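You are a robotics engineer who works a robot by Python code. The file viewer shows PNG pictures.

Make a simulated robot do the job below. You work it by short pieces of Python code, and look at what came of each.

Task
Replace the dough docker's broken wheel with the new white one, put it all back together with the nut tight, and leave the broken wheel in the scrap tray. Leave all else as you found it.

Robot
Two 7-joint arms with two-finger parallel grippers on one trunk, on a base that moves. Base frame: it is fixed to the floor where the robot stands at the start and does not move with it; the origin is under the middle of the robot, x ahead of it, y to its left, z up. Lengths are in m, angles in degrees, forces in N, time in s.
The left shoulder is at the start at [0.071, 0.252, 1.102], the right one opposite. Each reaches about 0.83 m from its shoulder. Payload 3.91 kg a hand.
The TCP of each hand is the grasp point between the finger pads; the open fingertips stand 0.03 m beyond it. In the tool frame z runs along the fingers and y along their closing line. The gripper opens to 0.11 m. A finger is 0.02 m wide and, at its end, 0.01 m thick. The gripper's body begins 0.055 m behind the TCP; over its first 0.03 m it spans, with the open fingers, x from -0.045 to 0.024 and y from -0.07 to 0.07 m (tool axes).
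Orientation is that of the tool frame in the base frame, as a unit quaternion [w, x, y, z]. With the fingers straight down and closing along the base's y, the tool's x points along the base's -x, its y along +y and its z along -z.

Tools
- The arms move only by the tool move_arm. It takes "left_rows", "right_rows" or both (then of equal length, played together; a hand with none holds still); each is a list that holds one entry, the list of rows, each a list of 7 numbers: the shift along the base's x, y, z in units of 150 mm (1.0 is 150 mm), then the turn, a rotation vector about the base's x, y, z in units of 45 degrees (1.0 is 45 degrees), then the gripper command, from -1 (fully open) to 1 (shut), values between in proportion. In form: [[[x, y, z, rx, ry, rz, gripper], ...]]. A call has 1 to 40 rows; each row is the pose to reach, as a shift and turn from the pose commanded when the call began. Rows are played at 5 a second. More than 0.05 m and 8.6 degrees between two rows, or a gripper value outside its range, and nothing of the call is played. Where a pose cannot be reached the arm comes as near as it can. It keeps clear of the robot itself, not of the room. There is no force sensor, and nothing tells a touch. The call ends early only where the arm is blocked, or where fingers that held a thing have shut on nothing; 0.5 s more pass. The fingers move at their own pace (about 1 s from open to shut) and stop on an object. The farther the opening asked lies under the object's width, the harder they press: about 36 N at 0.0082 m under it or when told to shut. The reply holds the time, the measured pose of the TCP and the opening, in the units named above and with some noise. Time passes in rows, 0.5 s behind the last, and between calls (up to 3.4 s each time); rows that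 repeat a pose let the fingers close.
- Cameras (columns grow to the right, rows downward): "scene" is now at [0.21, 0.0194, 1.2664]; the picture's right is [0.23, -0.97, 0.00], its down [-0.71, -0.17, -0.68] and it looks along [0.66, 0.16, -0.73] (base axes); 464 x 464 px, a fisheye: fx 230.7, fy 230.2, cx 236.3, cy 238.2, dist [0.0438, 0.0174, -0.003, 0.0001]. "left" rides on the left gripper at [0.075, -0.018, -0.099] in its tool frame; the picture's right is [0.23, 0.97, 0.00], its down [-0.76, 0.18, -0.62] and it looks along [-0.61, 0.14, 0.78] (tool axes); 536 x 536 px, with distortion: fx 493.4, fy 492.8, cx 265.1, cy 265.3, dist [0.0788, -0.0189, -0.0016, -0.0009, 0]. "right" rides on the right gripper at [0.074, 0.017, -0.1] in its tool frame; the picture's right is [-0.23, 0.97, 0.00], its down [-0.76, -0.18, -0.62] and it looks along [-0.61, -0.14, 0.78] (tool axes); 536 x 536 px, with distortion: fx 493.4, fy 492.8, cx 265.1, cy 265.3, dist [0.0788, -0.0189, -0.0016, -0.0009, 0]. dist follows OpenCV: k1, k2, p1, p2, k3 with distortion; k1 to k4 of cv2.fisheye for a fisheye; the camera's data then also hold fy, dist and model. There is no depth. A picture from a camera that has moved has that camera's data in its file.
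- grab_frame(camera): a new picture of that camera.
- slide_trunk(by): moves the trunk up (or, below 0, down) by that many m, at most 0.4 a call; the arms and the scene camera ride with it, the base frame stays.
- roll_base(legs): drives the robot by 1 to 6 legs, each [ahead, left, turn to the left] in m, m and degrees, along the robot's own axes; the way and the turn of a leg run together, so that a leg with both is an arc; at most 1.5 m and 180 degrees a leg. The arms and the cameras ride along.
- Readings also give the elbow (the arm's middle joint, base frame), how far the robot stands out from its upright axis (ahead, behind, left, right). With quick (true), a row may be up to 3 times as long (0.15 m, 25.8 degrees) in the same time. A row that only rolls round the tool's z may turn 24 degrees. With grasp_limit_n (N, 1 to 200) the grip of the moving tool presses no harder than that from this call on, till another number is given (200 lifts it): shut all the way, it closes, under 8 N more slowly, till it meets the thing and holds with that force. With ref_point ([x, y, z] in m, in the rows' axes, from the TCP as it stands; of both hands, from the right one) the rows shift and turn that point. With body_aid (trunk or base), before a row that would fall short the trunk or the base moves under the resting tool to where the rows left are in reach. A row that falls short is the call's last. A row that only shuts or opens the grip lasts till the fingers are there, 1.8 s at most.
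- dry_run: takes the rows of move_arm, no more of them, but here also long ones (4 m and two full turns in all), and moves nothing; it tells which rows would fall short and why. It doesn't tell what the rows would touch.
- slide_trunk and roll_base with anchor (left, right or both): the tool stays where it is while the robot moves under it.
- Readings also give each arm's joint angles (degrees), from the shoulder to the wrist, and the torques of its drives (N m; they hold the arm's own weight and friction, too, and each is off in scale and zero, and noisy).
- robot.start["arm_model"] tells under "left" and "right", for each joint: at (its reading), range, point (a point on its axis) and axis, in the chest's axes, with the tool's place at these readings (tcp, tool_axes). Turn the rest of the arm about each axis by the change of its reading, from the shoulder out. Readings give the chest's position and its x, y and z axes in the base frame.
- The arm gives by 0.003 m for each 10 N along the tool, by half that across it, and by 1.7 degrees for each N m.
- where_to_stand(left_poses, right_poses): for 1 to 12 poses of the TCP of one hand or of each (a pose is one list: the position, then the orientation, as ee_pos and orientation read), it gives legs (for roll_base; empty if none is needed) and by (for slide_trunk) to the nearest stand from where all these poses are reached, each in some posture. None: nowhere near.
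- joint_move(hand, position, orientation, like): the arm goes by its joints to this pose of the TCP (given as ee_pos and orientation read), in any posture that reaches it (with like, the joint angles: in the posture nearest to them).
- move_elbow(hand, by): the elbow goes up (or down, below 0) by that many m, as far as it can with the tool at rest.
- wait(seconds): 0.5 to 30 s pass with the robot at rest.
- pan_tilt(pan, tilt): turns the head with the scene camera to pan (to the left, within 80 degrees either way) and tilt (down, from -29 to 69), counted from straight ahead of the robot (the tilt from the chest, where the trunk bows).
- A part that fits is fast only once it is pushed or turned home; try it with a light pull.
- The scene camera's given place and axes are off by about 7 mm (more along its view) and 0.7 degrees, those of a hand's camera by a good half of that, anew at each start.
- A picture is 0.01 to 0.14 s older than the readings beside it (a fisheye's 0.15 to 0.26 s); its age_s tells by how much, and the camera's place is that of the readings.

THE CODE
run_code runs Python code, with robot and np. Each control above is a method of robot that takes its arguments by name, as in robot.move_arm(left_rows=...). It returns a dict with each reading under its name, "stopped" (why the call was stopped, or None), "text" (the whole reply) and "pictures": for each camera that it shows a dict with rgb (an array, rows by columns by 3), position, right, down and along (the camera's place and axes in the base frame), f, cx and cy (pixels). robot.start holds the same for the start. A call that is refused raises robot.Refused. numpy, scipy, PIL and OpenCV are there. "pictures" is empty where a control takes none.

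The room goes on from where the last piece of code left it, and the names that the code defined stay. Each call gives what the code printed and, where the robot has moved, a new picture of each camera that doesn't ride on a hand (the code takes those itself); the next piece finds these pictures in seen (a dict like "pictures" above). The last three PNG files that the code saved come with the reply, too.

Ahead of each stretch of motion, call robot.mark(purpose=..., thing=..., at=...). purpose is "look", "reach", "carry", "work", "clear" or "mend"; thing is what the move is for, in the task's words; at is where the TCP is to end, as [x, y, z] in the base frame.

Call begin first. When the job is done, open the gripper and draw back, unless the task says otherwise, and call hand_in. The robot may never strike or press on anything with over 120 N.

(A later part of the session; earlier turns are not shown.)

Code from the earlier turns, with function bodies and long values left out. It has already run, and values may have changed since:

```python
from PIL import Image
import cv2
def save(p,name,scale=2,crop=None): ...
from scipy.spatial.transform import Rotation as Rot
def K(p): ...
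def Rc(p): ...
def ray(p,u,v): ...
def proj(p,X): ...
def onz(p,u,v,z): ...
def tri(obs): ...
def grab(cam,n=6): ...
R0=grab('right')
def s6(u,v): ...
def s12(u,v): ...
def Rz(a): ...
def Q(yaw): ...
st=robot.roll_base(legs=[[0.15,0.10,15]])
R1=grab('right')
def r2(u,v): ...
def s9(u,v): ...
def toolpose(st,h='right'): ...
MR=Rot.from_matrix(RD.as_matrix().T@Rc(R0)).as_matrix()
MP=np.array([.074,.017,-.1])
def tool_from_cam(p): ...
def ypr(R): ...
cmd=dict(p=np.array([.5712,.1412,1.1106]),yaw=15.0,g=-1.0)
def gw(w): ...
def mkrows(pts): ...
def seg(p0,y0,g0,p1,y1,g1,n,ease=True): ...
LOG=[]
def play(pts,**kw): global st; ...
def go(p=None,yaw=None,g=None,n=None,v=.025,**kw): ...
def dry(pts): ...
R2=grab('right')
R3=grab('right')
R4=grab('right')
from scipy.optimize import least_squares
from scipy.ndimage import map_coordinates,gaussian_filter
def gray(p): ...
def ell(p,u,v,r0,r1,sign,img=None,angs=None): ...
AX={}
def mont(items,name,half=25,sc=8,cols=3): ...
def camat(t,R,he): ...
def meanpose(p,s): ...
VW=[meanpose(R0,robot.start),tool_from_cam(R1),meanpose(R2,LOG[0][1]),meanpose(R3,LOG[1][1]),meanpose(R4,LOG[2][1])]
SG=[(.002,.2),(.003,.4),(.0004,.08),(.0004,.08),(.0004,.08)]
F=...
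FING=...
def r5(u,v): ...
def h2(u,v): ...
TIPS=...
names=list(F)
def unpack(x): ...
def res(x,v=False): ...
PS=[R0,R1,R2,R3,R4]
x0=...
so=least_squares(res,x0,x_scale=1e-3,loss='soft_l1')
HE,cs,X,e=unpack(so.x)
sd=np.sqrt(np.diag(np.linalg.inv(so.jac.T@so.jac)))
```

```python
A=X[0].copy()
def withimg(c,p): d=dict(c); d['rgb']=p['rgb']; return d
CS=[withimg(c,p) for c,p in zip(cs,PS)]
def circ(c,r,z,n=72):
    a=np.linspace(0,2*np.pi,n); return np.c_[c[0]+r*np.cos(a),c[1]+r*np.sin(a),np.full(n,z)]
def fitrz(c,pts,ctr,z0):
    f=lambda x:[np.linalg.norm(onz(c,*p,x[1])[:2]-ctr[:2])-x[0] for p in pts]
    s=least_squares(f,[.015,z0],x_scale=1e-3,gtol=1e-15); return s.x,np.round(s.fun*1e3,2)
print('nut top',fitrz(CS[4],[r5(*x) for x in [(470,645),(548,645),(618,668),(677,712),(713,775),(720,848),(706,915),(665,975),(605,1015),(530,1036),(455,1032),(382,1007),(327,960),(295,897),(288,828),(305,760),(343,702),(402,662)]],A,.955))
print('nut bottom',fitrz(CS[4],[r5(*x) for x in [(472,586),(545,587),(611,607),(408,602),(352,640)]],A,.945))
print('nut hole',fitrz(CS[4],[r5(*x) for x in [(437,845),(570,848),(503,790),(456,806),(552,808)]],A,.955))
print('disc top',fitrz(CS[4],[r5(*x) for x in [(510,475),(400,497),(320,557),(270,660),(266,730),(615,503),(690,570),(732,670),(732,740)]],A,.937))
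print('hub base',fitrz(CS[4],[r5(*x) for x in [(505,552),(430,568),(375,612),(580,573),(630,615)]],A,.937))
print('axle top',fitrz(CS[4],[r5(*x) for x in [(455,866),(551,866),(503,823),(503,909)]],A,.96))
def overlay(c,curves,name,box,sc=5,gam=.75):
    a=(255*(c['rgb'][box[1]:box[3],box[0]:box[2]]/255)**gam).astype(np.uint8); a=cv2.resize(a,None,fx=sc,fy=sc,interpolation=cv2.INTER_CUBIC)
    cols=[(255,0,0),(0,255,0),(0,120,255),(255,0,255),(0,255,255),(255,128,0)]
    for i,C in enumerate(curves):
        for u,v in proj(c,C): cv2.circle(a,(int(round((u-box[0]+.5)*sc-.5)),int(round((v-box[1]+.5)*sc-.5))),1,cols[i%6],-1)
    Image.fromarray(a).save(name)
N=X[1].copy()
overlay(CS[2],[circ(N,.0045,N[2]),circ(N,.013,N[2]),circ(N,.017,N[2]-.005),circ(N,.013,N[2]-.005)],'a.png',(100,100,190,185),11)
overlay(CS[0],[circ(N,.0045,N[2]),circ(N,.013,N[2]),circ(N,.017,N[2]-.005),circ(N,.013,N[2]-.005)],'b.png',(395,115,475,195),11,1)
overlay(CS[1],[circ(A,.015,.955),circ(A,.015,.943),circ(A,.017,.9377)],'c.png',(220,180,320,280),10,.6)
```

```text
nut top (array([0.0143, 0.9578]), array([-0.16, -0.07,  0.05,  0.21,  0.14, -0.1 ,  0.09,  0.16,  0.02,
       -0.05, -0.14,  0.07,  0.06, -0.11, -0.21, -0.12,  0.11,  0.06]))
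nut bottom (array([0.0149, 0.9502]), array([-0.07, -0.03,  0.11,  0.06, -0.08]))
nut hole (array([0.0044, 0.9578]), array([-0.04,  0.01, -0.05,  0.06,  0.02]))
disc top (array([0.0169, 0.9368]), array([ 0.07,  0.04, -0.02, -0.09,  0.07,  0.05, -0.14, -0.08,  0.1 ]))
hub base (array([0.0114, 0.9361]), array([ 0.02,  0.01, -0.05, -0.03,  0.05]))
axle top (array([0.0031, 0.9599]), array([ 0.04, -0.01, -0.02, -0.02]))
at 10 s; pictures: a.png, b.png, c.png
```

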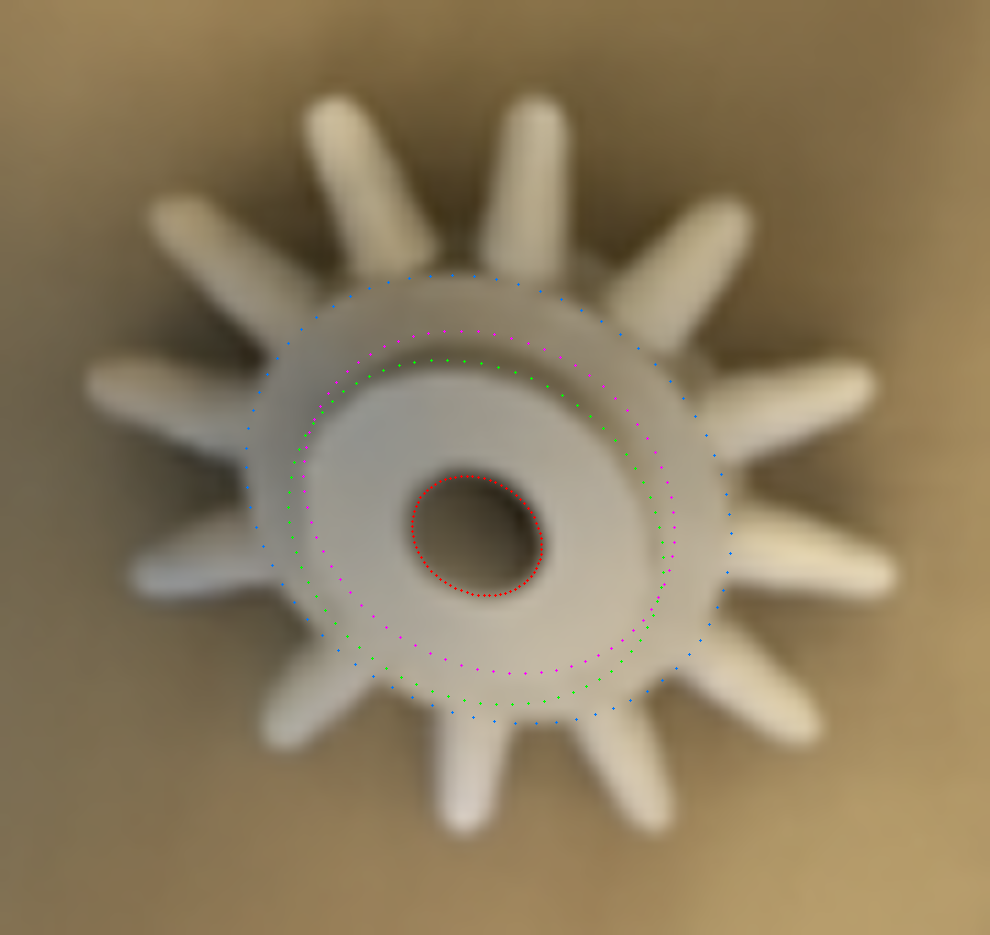

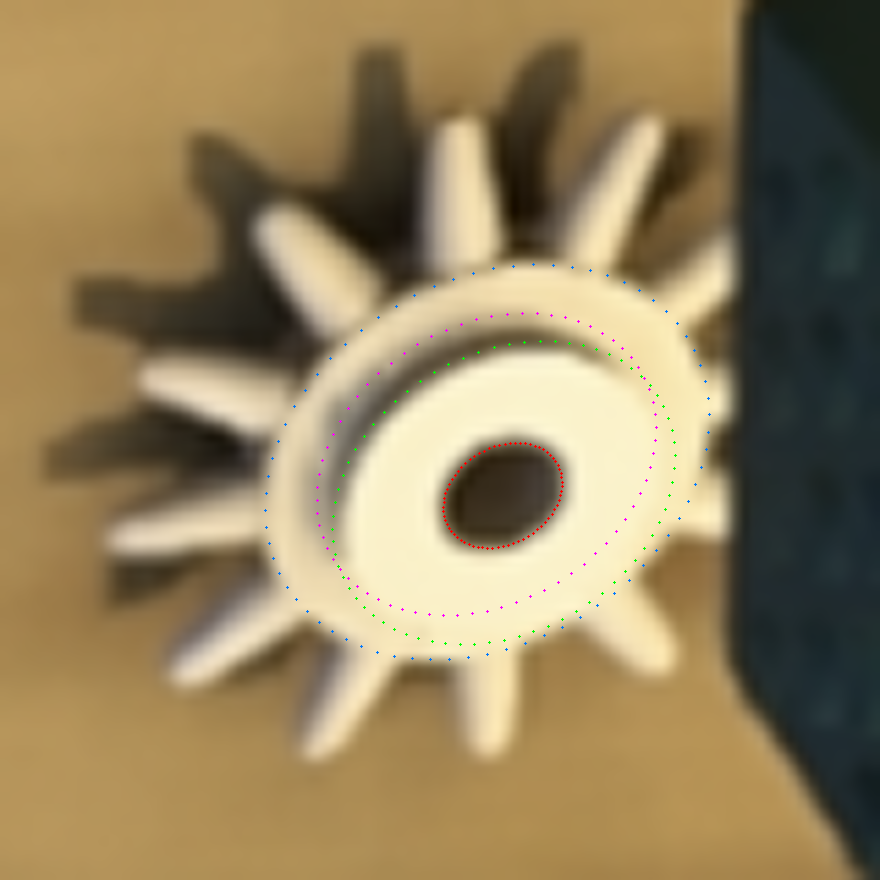

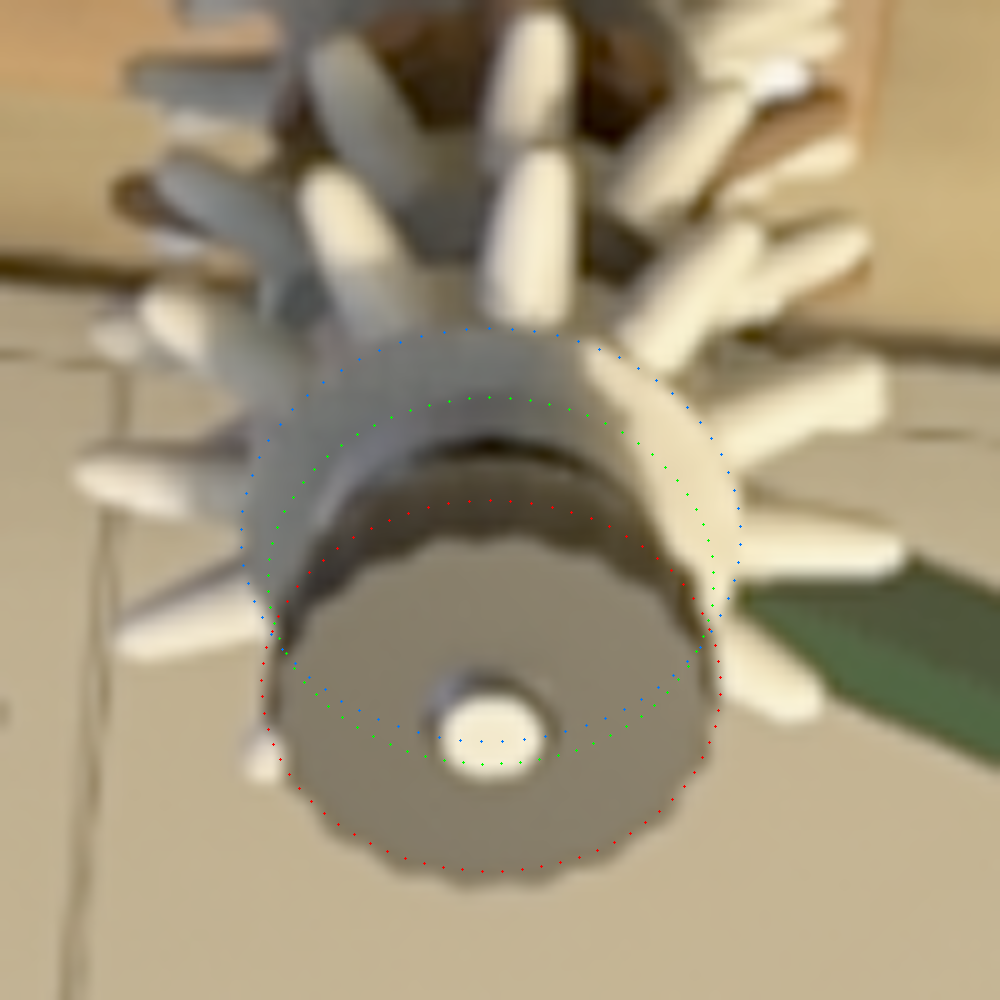

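```python
cmd['p']=np.array([.6863,.1433,1.0])
def look(name=None,n=5):
    p=grab('right',n); t,R=meanpose(p,st); c=withimg(camat(t,R,HE),p); c['t']=t; c['R']=R; c['cmd']=dict(cmd); c['w']=st['right_gripper_width']
    print('  meas',t,np.round(ypr(R),2))
    if name: save(p,name,2)
    return c
def intool(c): return withimg(camat(np.zeros(3),np.eye(3),HE),c)
ZN=.976
robot.mark(purpose='reach',thing='the nut',at=[A[0],A[1],ZN])
pts=seg(cmd['p'],-260,cmd['g'],[A[0],A[1],ZN],-260,gw(.042),3); pts.append((pts[-1][0],-260,1.0))
play(pts)
G0=look('r.png')
```

```text
t 11.5 cmd [0.687  0.1441 0.976 ] -260 err mm [-0.7  0.2 -0.5] ypr [100.07  -0.09  -0.07] w 0.0277
  q [147.7, 23.4, -118.5, 91.8, -64.1, 74.2, 153.3] tau [19.11, 0.99, 6.2, -3.04, 0.17, -0.18, 0.02] chest [0.1889, 0.1335, 1.1107]
  meas [0.6865 0.1444 0.9759] [100.08  -0.11  -0.07]
at 12 s; pictures: scene, r.png
```

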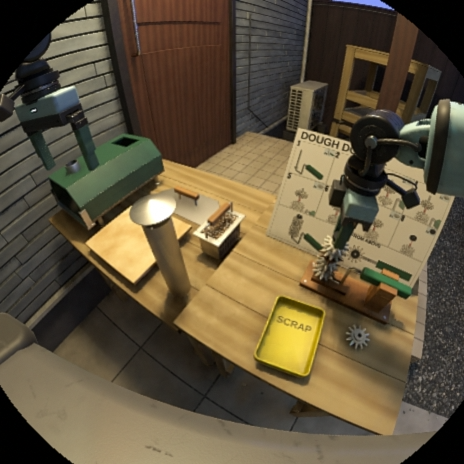

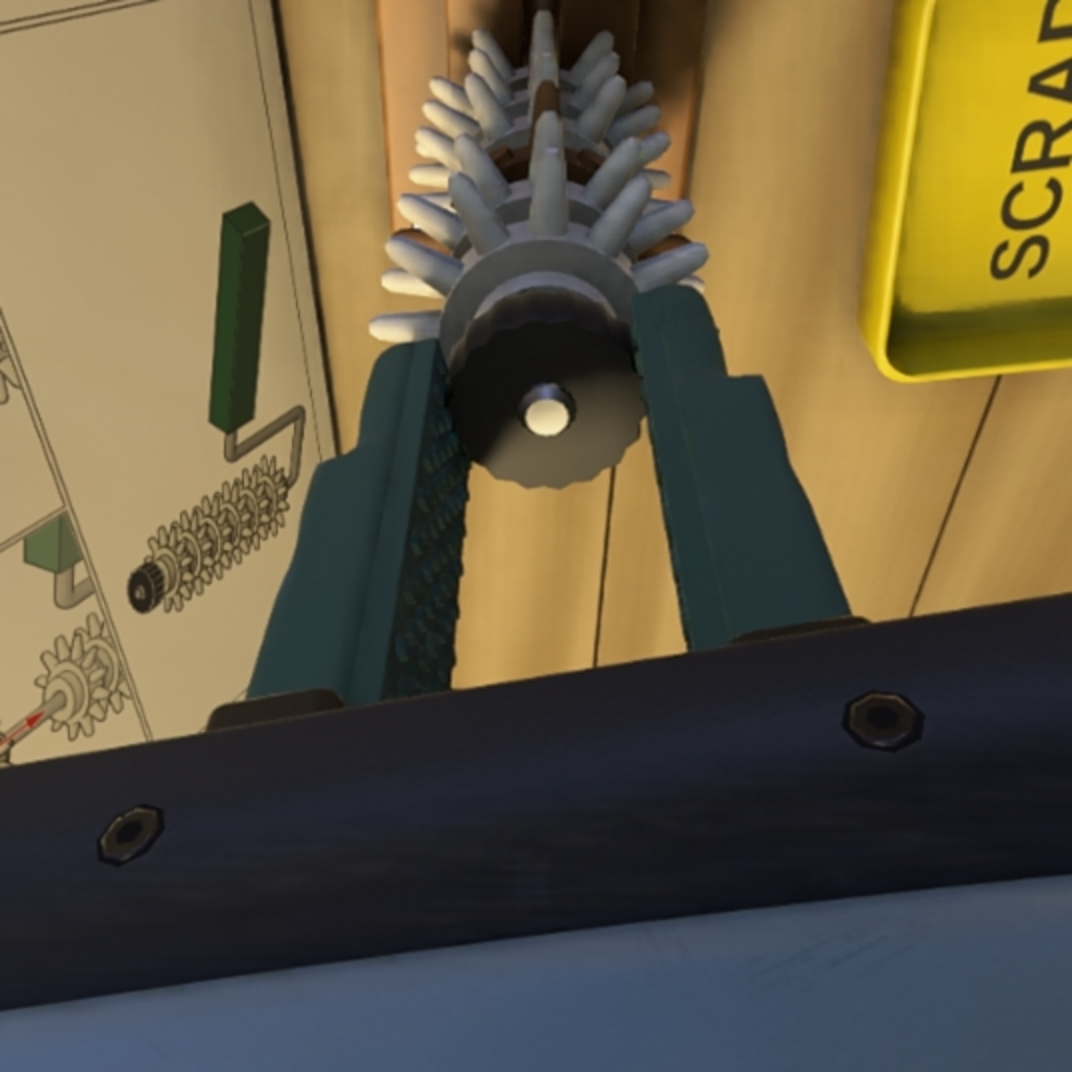

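```python
G0=look()
e_,_=ell(G0,273,208,6,13,-1); print(e_, onz(intool(G0),*e_[0],ZN-.96))
robot.mark(purpose='work',thing='the nut',at=[A[0],A[1],ZN+.0015])
pts=seg(cmd['p'],-260,1,[A[0],A[1],ZN],-244,1,2,False)+seg([A[0],A[1],ZN],-244,1,[A[0],A[1],ZN+.0015],55,1,14,False)
play(pts)
G1=look('r.png')
```

```text
meas [0.6865 0.1444 0.9759] [100.08  -0.11  -0.07]
((273.04327392578125, 208.1481170654297), (18.00624656677246, 21.417943954467773), 87.60027313232422) [0.0008 0.     0.016 ]
t 15.2 cmd [0.687  0.1441 0.9775] 55.0 err mm [-0.6  1.2  0.4] ypr [55.03 -0.15 -0.05] w 0.027
  q [129.6, 27.9, -93.0, 91.7, -81.3, 91.5, -156.4] tau [19.03, 1.82, 6.84, -1.38, 0.25, 0.53, -0.07] chest [0.1879, 0.1343, 1.1129]
  meas [0.6868 0.1454 0.9779] [55.08 -0.19 -0.12]
at 15 s; pictures: scene, r.png
```

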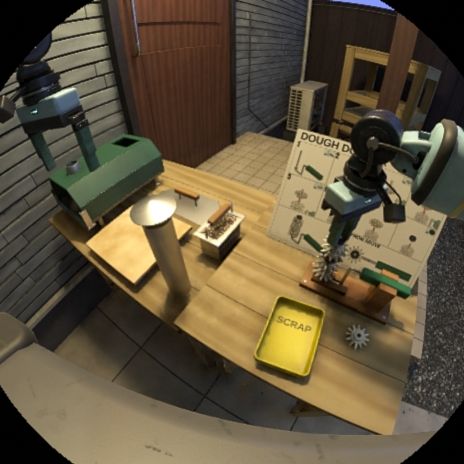

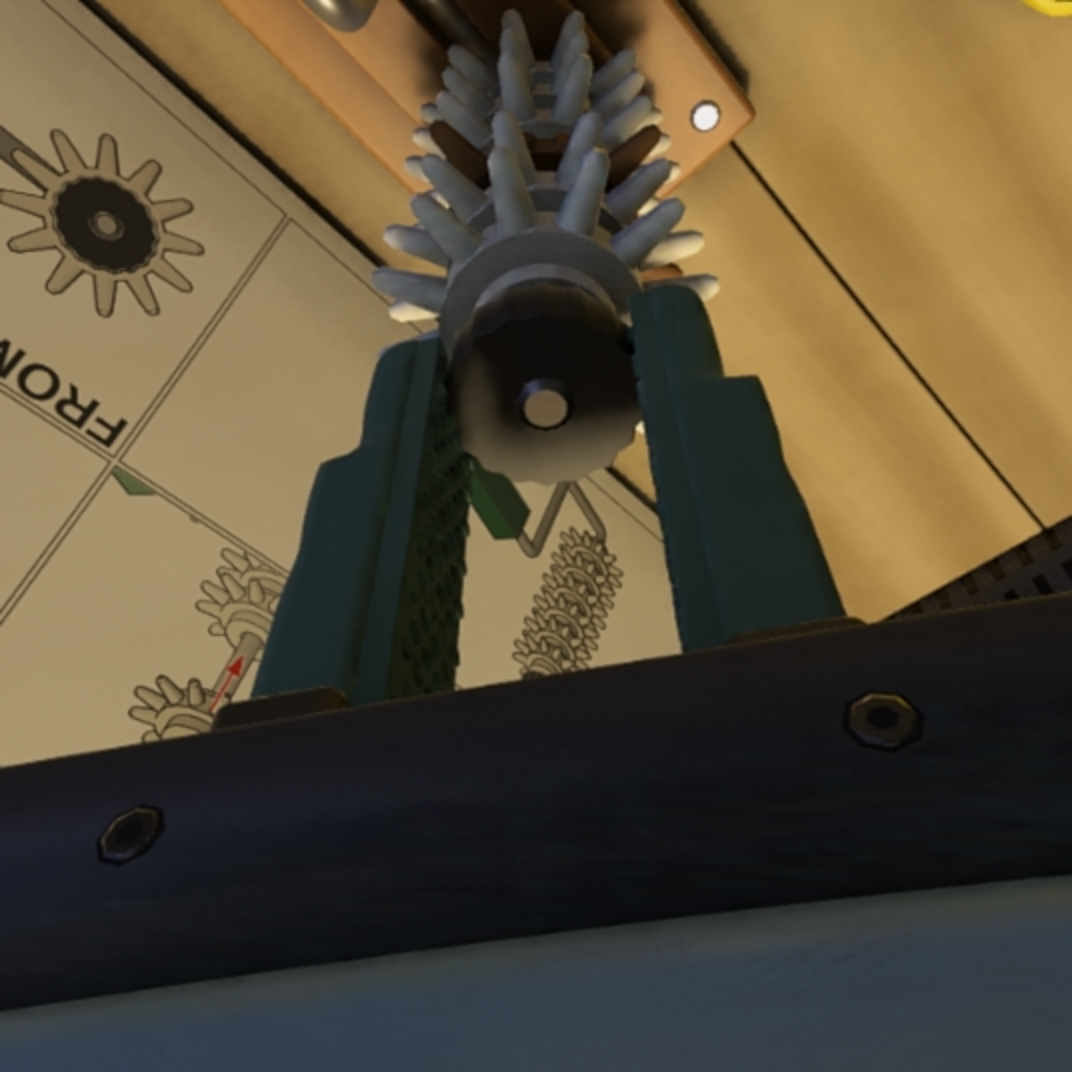

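```python
G1=look(n=10)
def side(cs_,name,box,sc=5,gam=.6):
    ims=[cv2.resize((255*(c['rgb'][box[1]:box[3],box[0]:box[2]]/255)**gam).astype(np.uint8),None,fx=sc,fy=sc,interpolation=cv2.INTER_CUBIC) for c in cs_]
    Image.fromarray(np.hstack(ims)).save(name)
side([G0,G1],'a.png',(212,105,332,255),7,.5)
e_,_=ell(G1,273,204,6,13,-1); print(e_, onz(intool(G1),*e_[0],ZN+.0015-.96))
```

```text
meas [0.6868 0.1454 0.9779] [55.08 -0.19 -0.12]
((272.3017883300781, 203.71144104003906), (18.415315628051758, 21.380075454711914), 91.22830200195312) [ 0.0014 -0.0001  0.0175]
at 15 s; pictures: a.png
```

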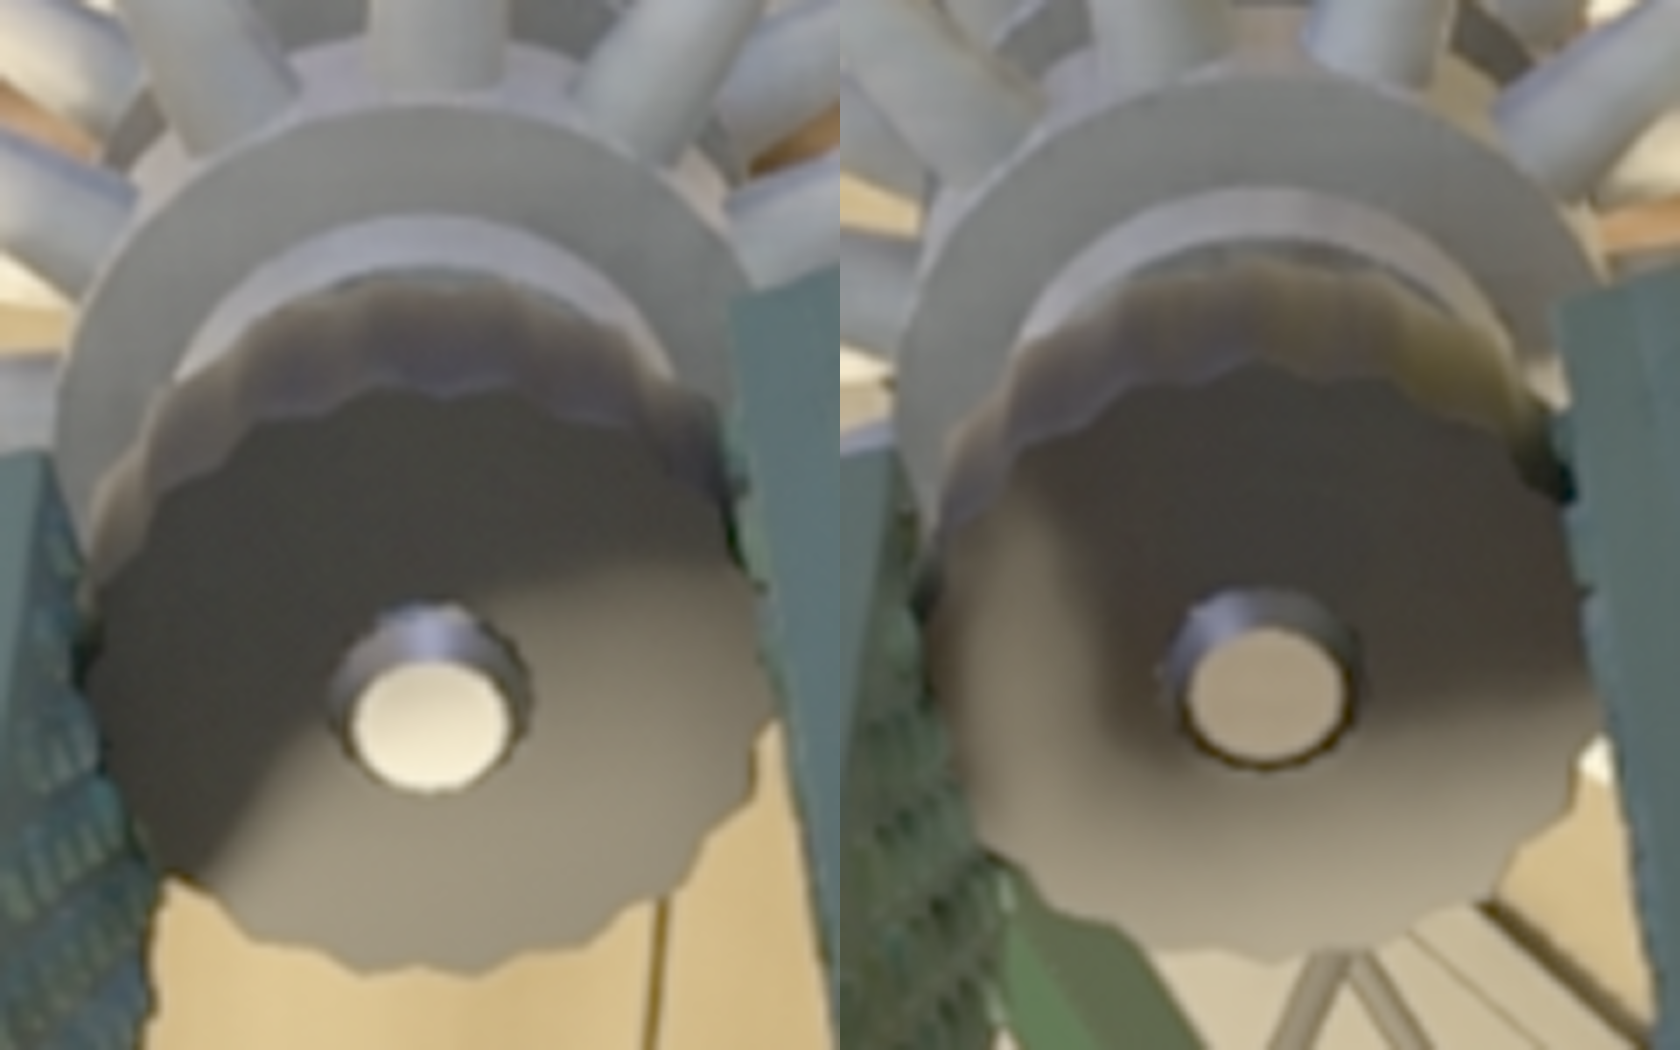

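```python
def P(z,dx=0,dy=0): return np.array([A[0]+dx,A[1]+dy,z])
def regrip(z,yaw):
    p,y=cmd['p'],cmd['yaw']; o=gw(.042)
    pts=[(p,y,o)]+seg(p,y,o,P(z),yaw,o,int(np.ceil(abs(yaw-y)/23.5)),False)+[(P(z),yaw,1.0)]
    return play(pts)
robot.mark(purpose='work',thing='the nut',at=list(P(ZN+.004)))
regrip(ZN+.0011,-262)
G2=look()
play(seg(cmd['p'],-262,1,P(ZN+.0022),60,1,14,False)+[(P(ZN+.0045),60,1)])
G3=look('r.png')
side([G2,G3],'a.png',(212,105,332,255),7,.5)
for G in (G2,G3): print(ell(G,273,204,6,13,-1)[0])
```

```text
t 19.3 cmd [0.687  0.1441 0.9771] -262 err mm [-0.3  0.7  0.4] ypr [98.03 -0.4   0.11] w 0.0274
  q [147.4, 23.6, -118.0, 91.8, -64.6, 74.5, 155.6] tau [19.11, 1.21, 6.15, -3.02, 0.13, -0.03, -0.03] chest [0.1875, 0.1343, 1.1116]
  meas [0.6864 0.1446 0.9771] [98.   -0.32  0.06]
t 22.6 cmd [0.687  0.1441 0.9805] 60 err mm [-0.5  0.3 -0.2] ypr [60.1  -0.06 -0.1 ] w 0.0271
  q [130.3, 27.8, -93.2, 91.4, -80.6, 91.6, -161.6] tau [21.76, 1.32, 8.26, -0.91, 0.16, 0.02, -0.06] chest [0.1877, 0.1341, 1.1115]
  meas [0.6872 0.1445 0.9798] [60.09 -0.02 -0.08]
((272.7829895019531, 206.54345703125), (18.469261169433594, 21.33304786682129), 87.97637939453125)
((272.76239013671875, 204.4144287109375), (18.311161041259766, 21.212995529174805), 89.76697540283203)
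at 23 s; pictures: scene, r.png, a.png
```

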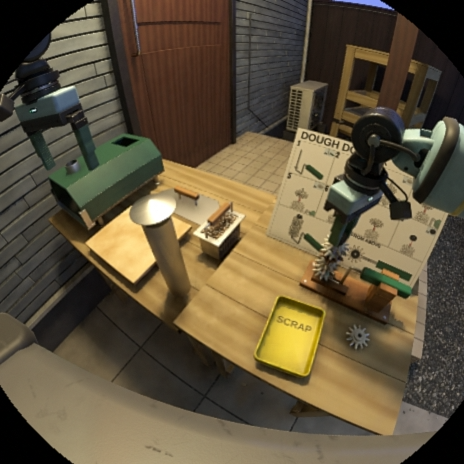

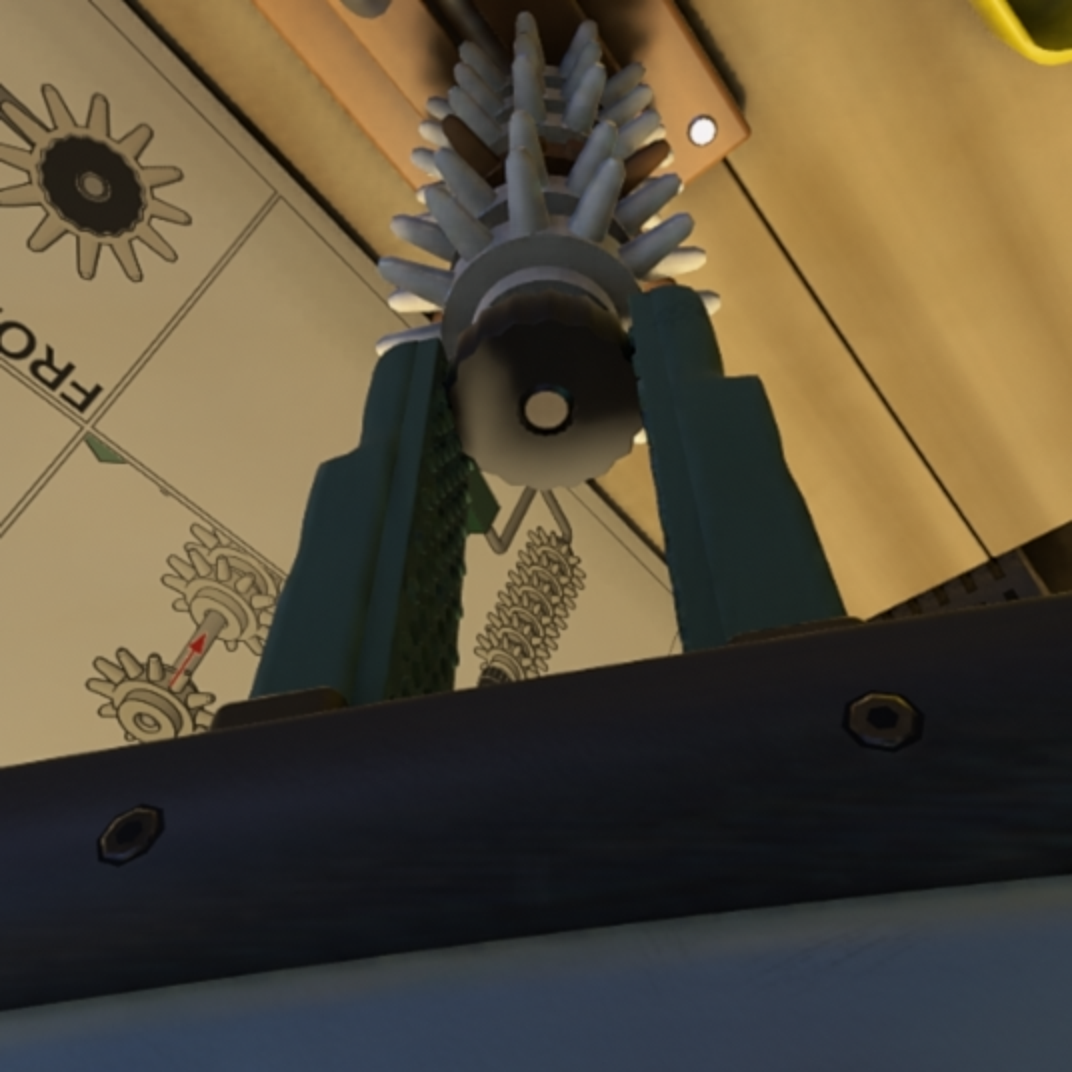

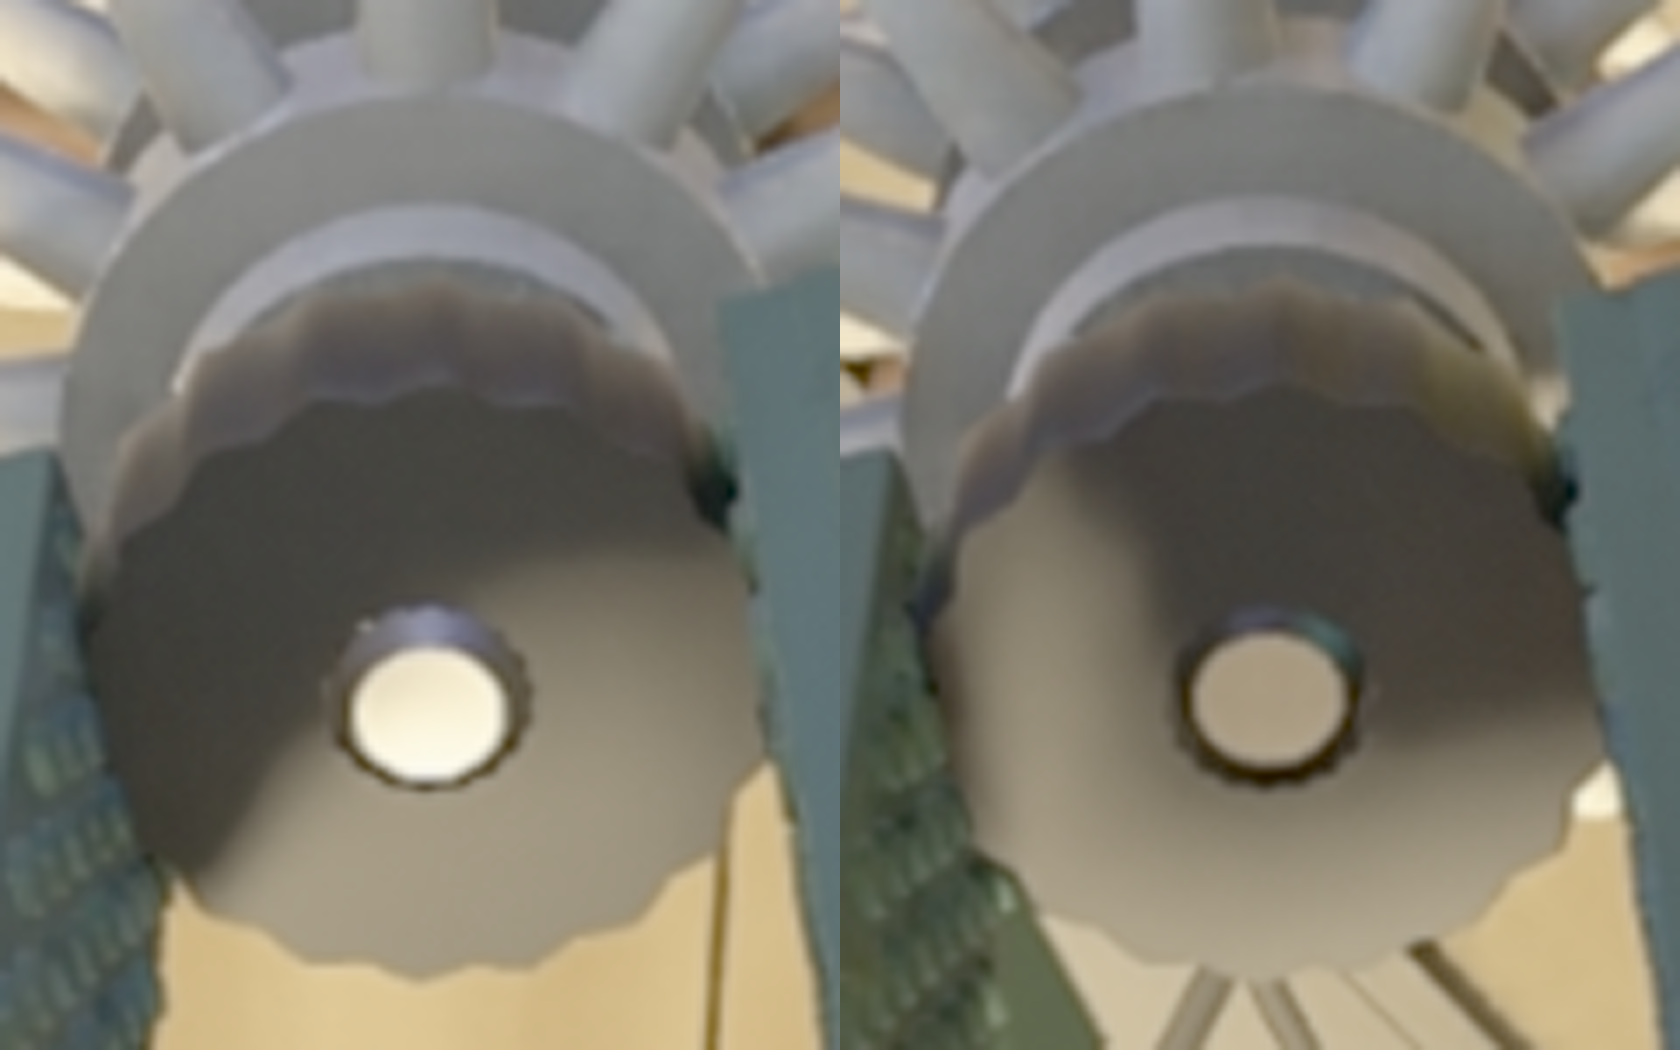

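```python
rise=.0022
def unscrew():
    global rise,Ga,Gb
    robot.mark(purpose='work',thing='the nut',at=list(P(ZN+rise+.0028)))
    regrip(ZN+rise,-262); Ga=look()
    play(seg(cmd['p'],-262,1,P(ZN+rise+.0028),60,1,14,False)); rise+=.0011
    Gb=look('r.png'); side([Ga,Gb],'a.png',(212,105,332,255),6,.5)
    for G in (Ga,Gb): print(ell(G,273,202,6,13,-1)[0])
unscrew()
```

```text
t 27.0 cmd [0.687  0.1441 0.9782] -262 err mm [-0.1  0.5 -0.3] ypr [98.28 -0.24  0.1 ] w 0.028
  q [148.0, 23.2, -118.9, 91.7, -63.8, 73.9, 154.9] tau [19.07, 1.49, 6.1, -3.35, 0.08, 0.03, -0.03] chest [0.1878, 0.135, 1.1115]
  meas [0.6871 0.1443 0.978 ] [98.23 -0.29  0.07]
t 30.2 cmd [0.687  0.1441 0.981 ] 60.0 err mm [-0.2  0.2  0.2] ypr [59.9  -0.04  0.16] w 0.0279
  q [129.4, 28.0, -92.2, 91.4, -81.2, 92.1, -161.4] tau [20.51, 1.31, 8.15, -1.32, 0.13, -0.12, -0.05] chest [0.1879, 0.1349, 1.1119]
  meas [0.6874 0.1443 0.9809] [59.91 -0.02  0.16]
((272.73577880859375, 204.20762634277344), (18.277732849121094, 21.337114334106445), 89.09033203125)
((272.7720031738281, 202.0912628173828), (18.442428588867188, 21.07831573486328), 87.83700561523438)
at 30 s; pictures: scene, r.png, a.png
```

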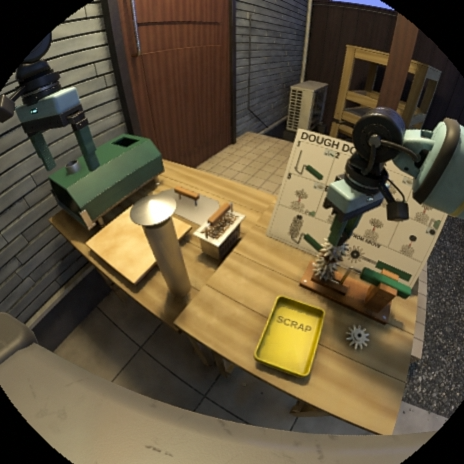

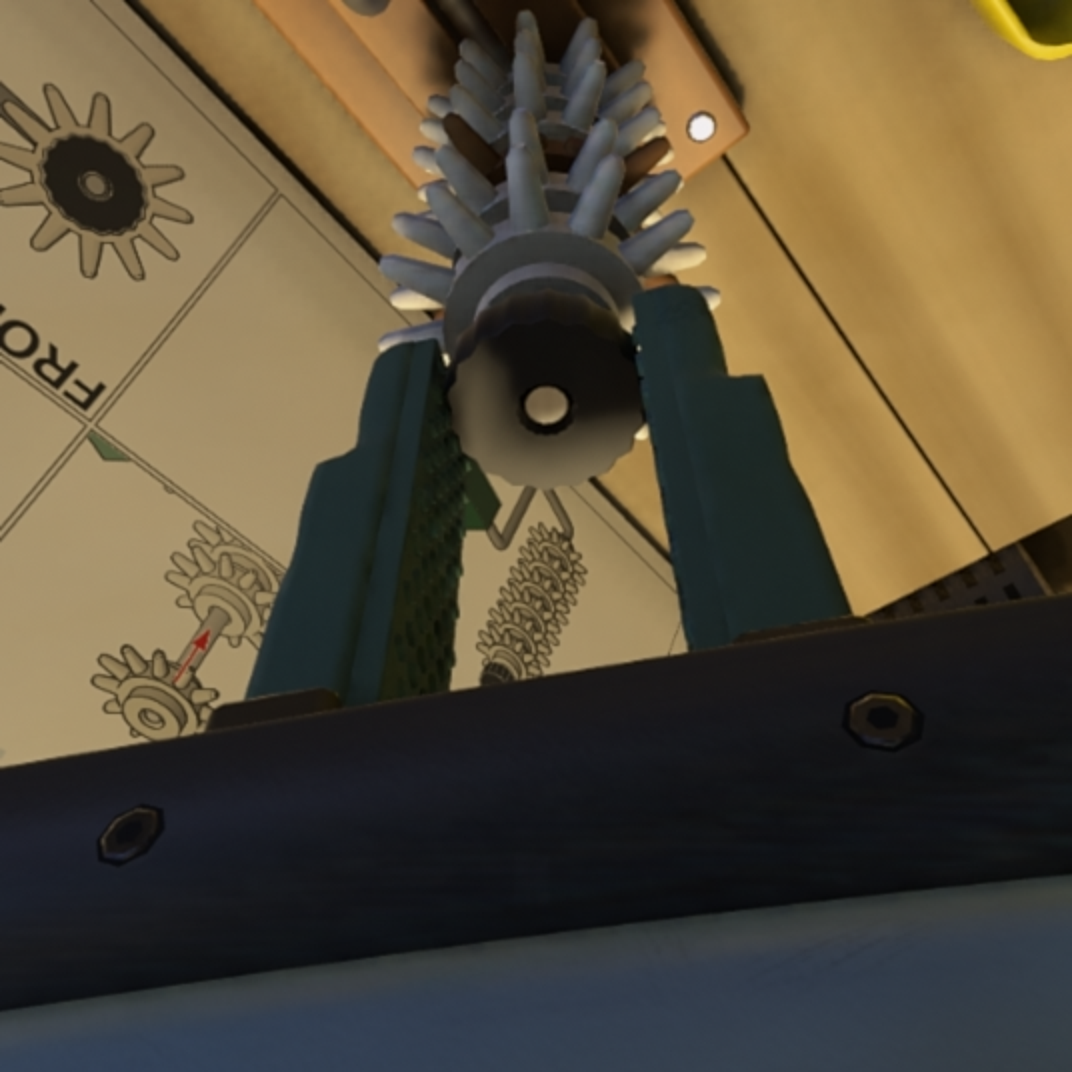

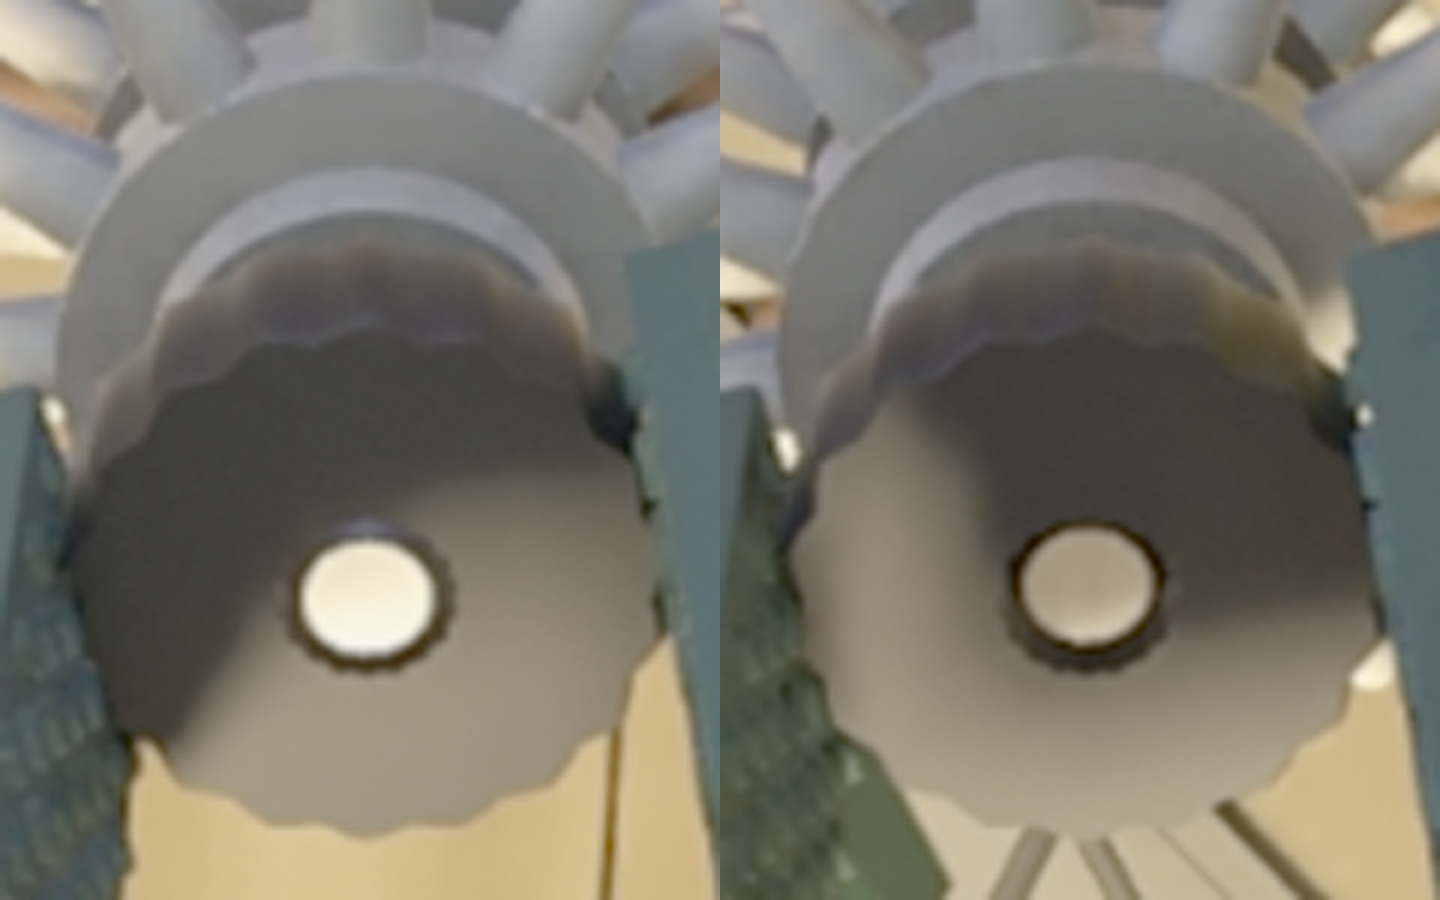

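```python
G4,G5=Ga,Gb
unscrew()
```

```text
t 34.6 cmd [0.687  0.1441 0.9793] -262 err mm [-0.1 -1.3 -1.2] ypr [97.95 -0.09 -0.08] w 0.0286
  q [147.7, 23.3, -118.4, 91.5, -63.9, 74.6, 155.2] tau [19.19, 1.43, 6.01, -2.92, 0.13, 0.04, 0.05] chest [0.1878, 0.135, 1.1115]
  meas [0.6867 0.144  0.9783] [97.97 -0.08 -0.1 ]
t 37.9 cmd [0.687  0.1441 0.9821] 60.0 err mm [ 0.6 -0.8 -0.4] ypr [60.    0.11  0.2 ] w 0.0286
  q [129.4, 28.0, -92.1, 91.3, -81.1, 92.3, -161.6] tau [21.34, 0.43, 7.6, -1.12, 0.13, -0.04, 0.05] chest [0.1878, 0.1349, 1.1119]
  meas [0.6879 0.1447 0.9815] [60.03  0.11  0.15]
((272.9732360839844, 203.11244201660156), (18.457225799560547, 21.154071807861328), 88.55216979980469)
((272.9112854003906, 201.05801391601562), (18.075193405151367, 21.090576171875), 86.66033172607422)
at 38 s; pictures: scene, r.png, a.png
```

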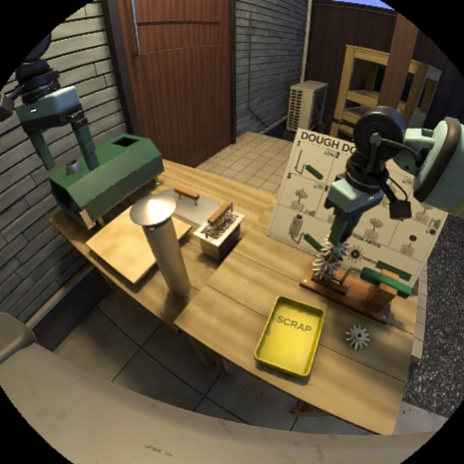

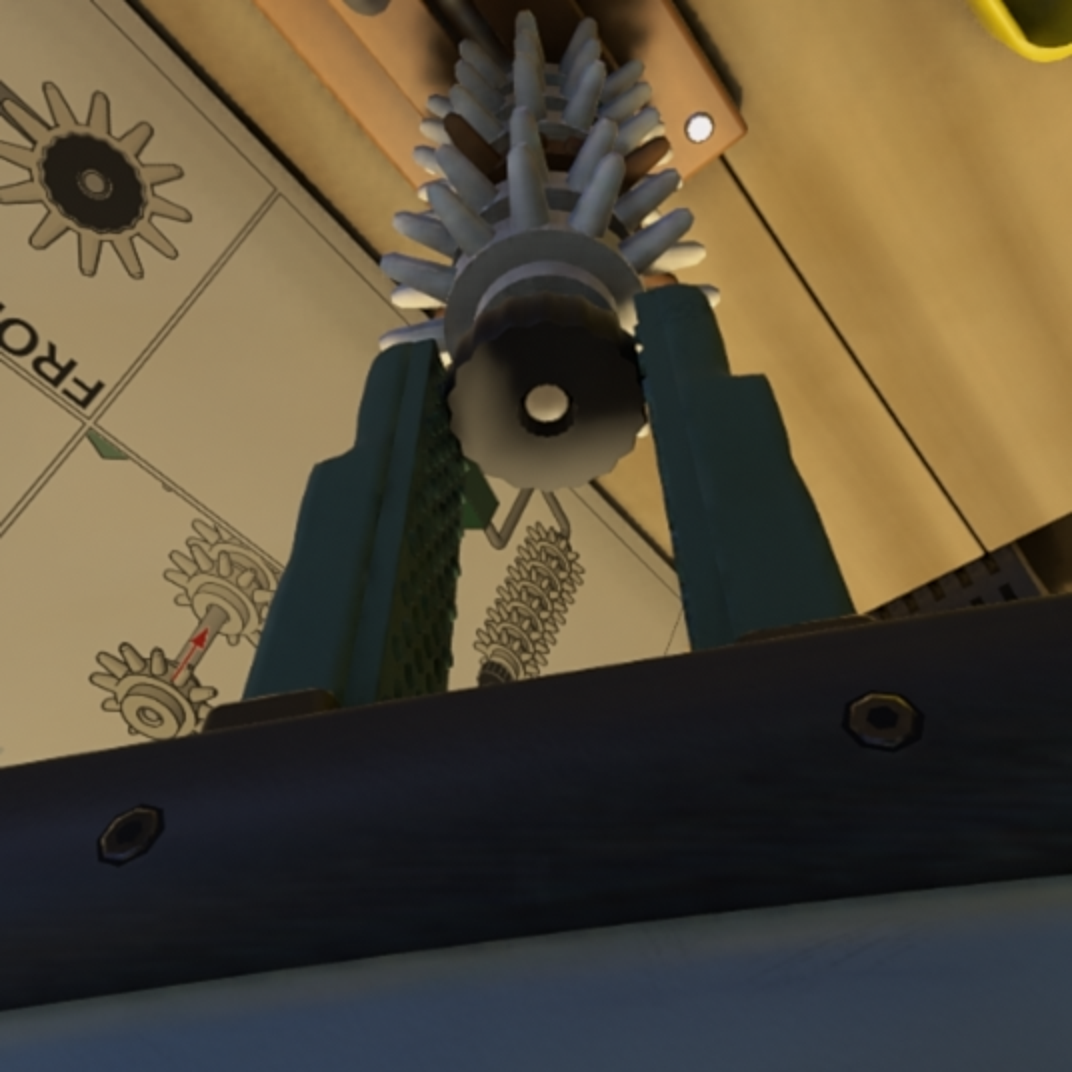

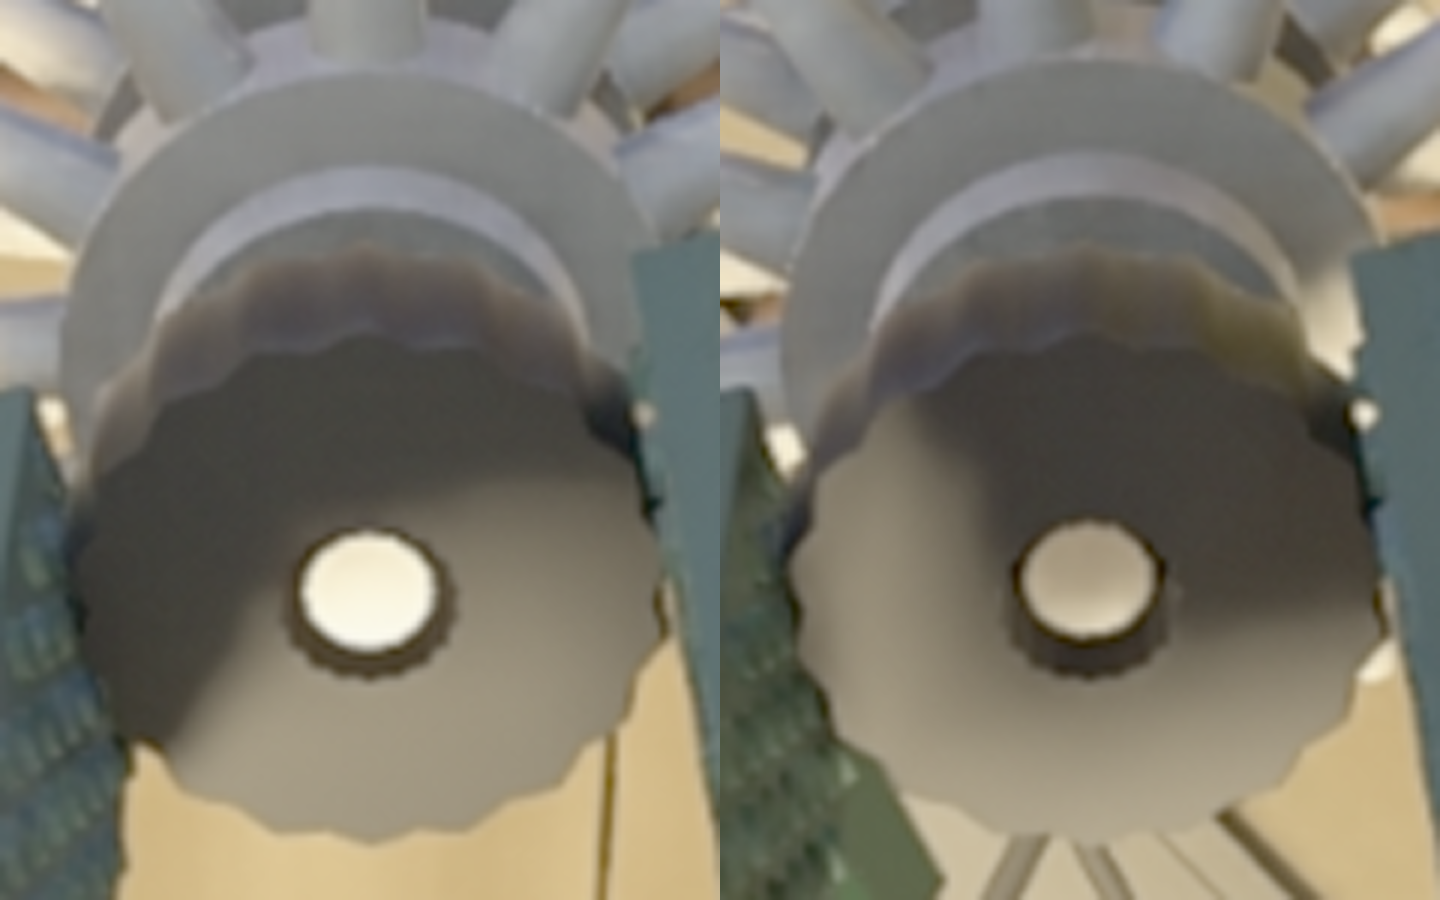

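```python
def hubedge(G):
    g=G['rgb'][:,268:279,2].mean(1); rs=np.arange(112,146,.05); d=np.gradient(map_coordinates(g,[rs],order=3))
    pk=[i for i in range(1,len(d)-1) if abs(d[i])>abs(d[i-1]) and abs(d[i])>=abs(d[i+1]) and abs(d[i])>.3]
    return [(round(float(rs[i]),2),int(np.sign(d[i]))) for i in pk]
for G in (G4,G5,Ga,Gb): print(hubedge(G))
G6,G7=Ga,Gb
unscrew()
for G in (Ga,Gb): print(hubedge(G))
```

```text
[(116.85, -1), (132.65, 1), (139.6, -1)]
[(115.5, -1), (130.95, 1), (137.9, -1)]
[(116.7, -1), (132.45, 1), (139.35, -1)]
[(114.55, -1), (130.2, 1), (137.3, -1)]
t 42.0 cmd [0.687  0.1441 0.9804] -262 err mm [-0.2  0.8 -0.5] ypr [98.03 -0.32  0.02] w 0.0289
  q [147.4, 23.6, -117.3, 91.6, -64.6, 75.3, 155.6] tau [18.78, 1.18, 6.11, -3.29, 0.13, 0.01, -0.04] chest [0.1881, 0.1332, 1.1104]
  meas [0.6873 0.1459 0.9799] [98.02 -0.27 -0.01]
t 45.3 cmd [0.687  0.1441 0.9832] 60.0 err mm [-1.3  0.4  0.9] ypr [59.85 -0.14  0.21] w 0.0289
  q [129.9, 27.9, -91.8, 91.3, -81.0, 92.6, -161.5] tau [19.29, 0.44, 7.18, -1.01, 0.09, -0.08, 0.01] chest [0.1882, 0.1331, 1.1102]
  meas [0.6867 0.1442 0.9841] [59.97 -0.11  0.17]
((272.3669738769531, 198.274658203125), (18.520584106445312, 21.022672653198242), 89.17774963378906)
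((273.2876281738281, 199.45361328125), (18.88616180419922, 25.005876541137695), 0.5472118258476257)
[(127.45, 1), (134.25, -1), (143.7, -1)]
[(123.6, 1), (130.45, -1)]
at 45 s; pictures: scene, r.png, a.png
```

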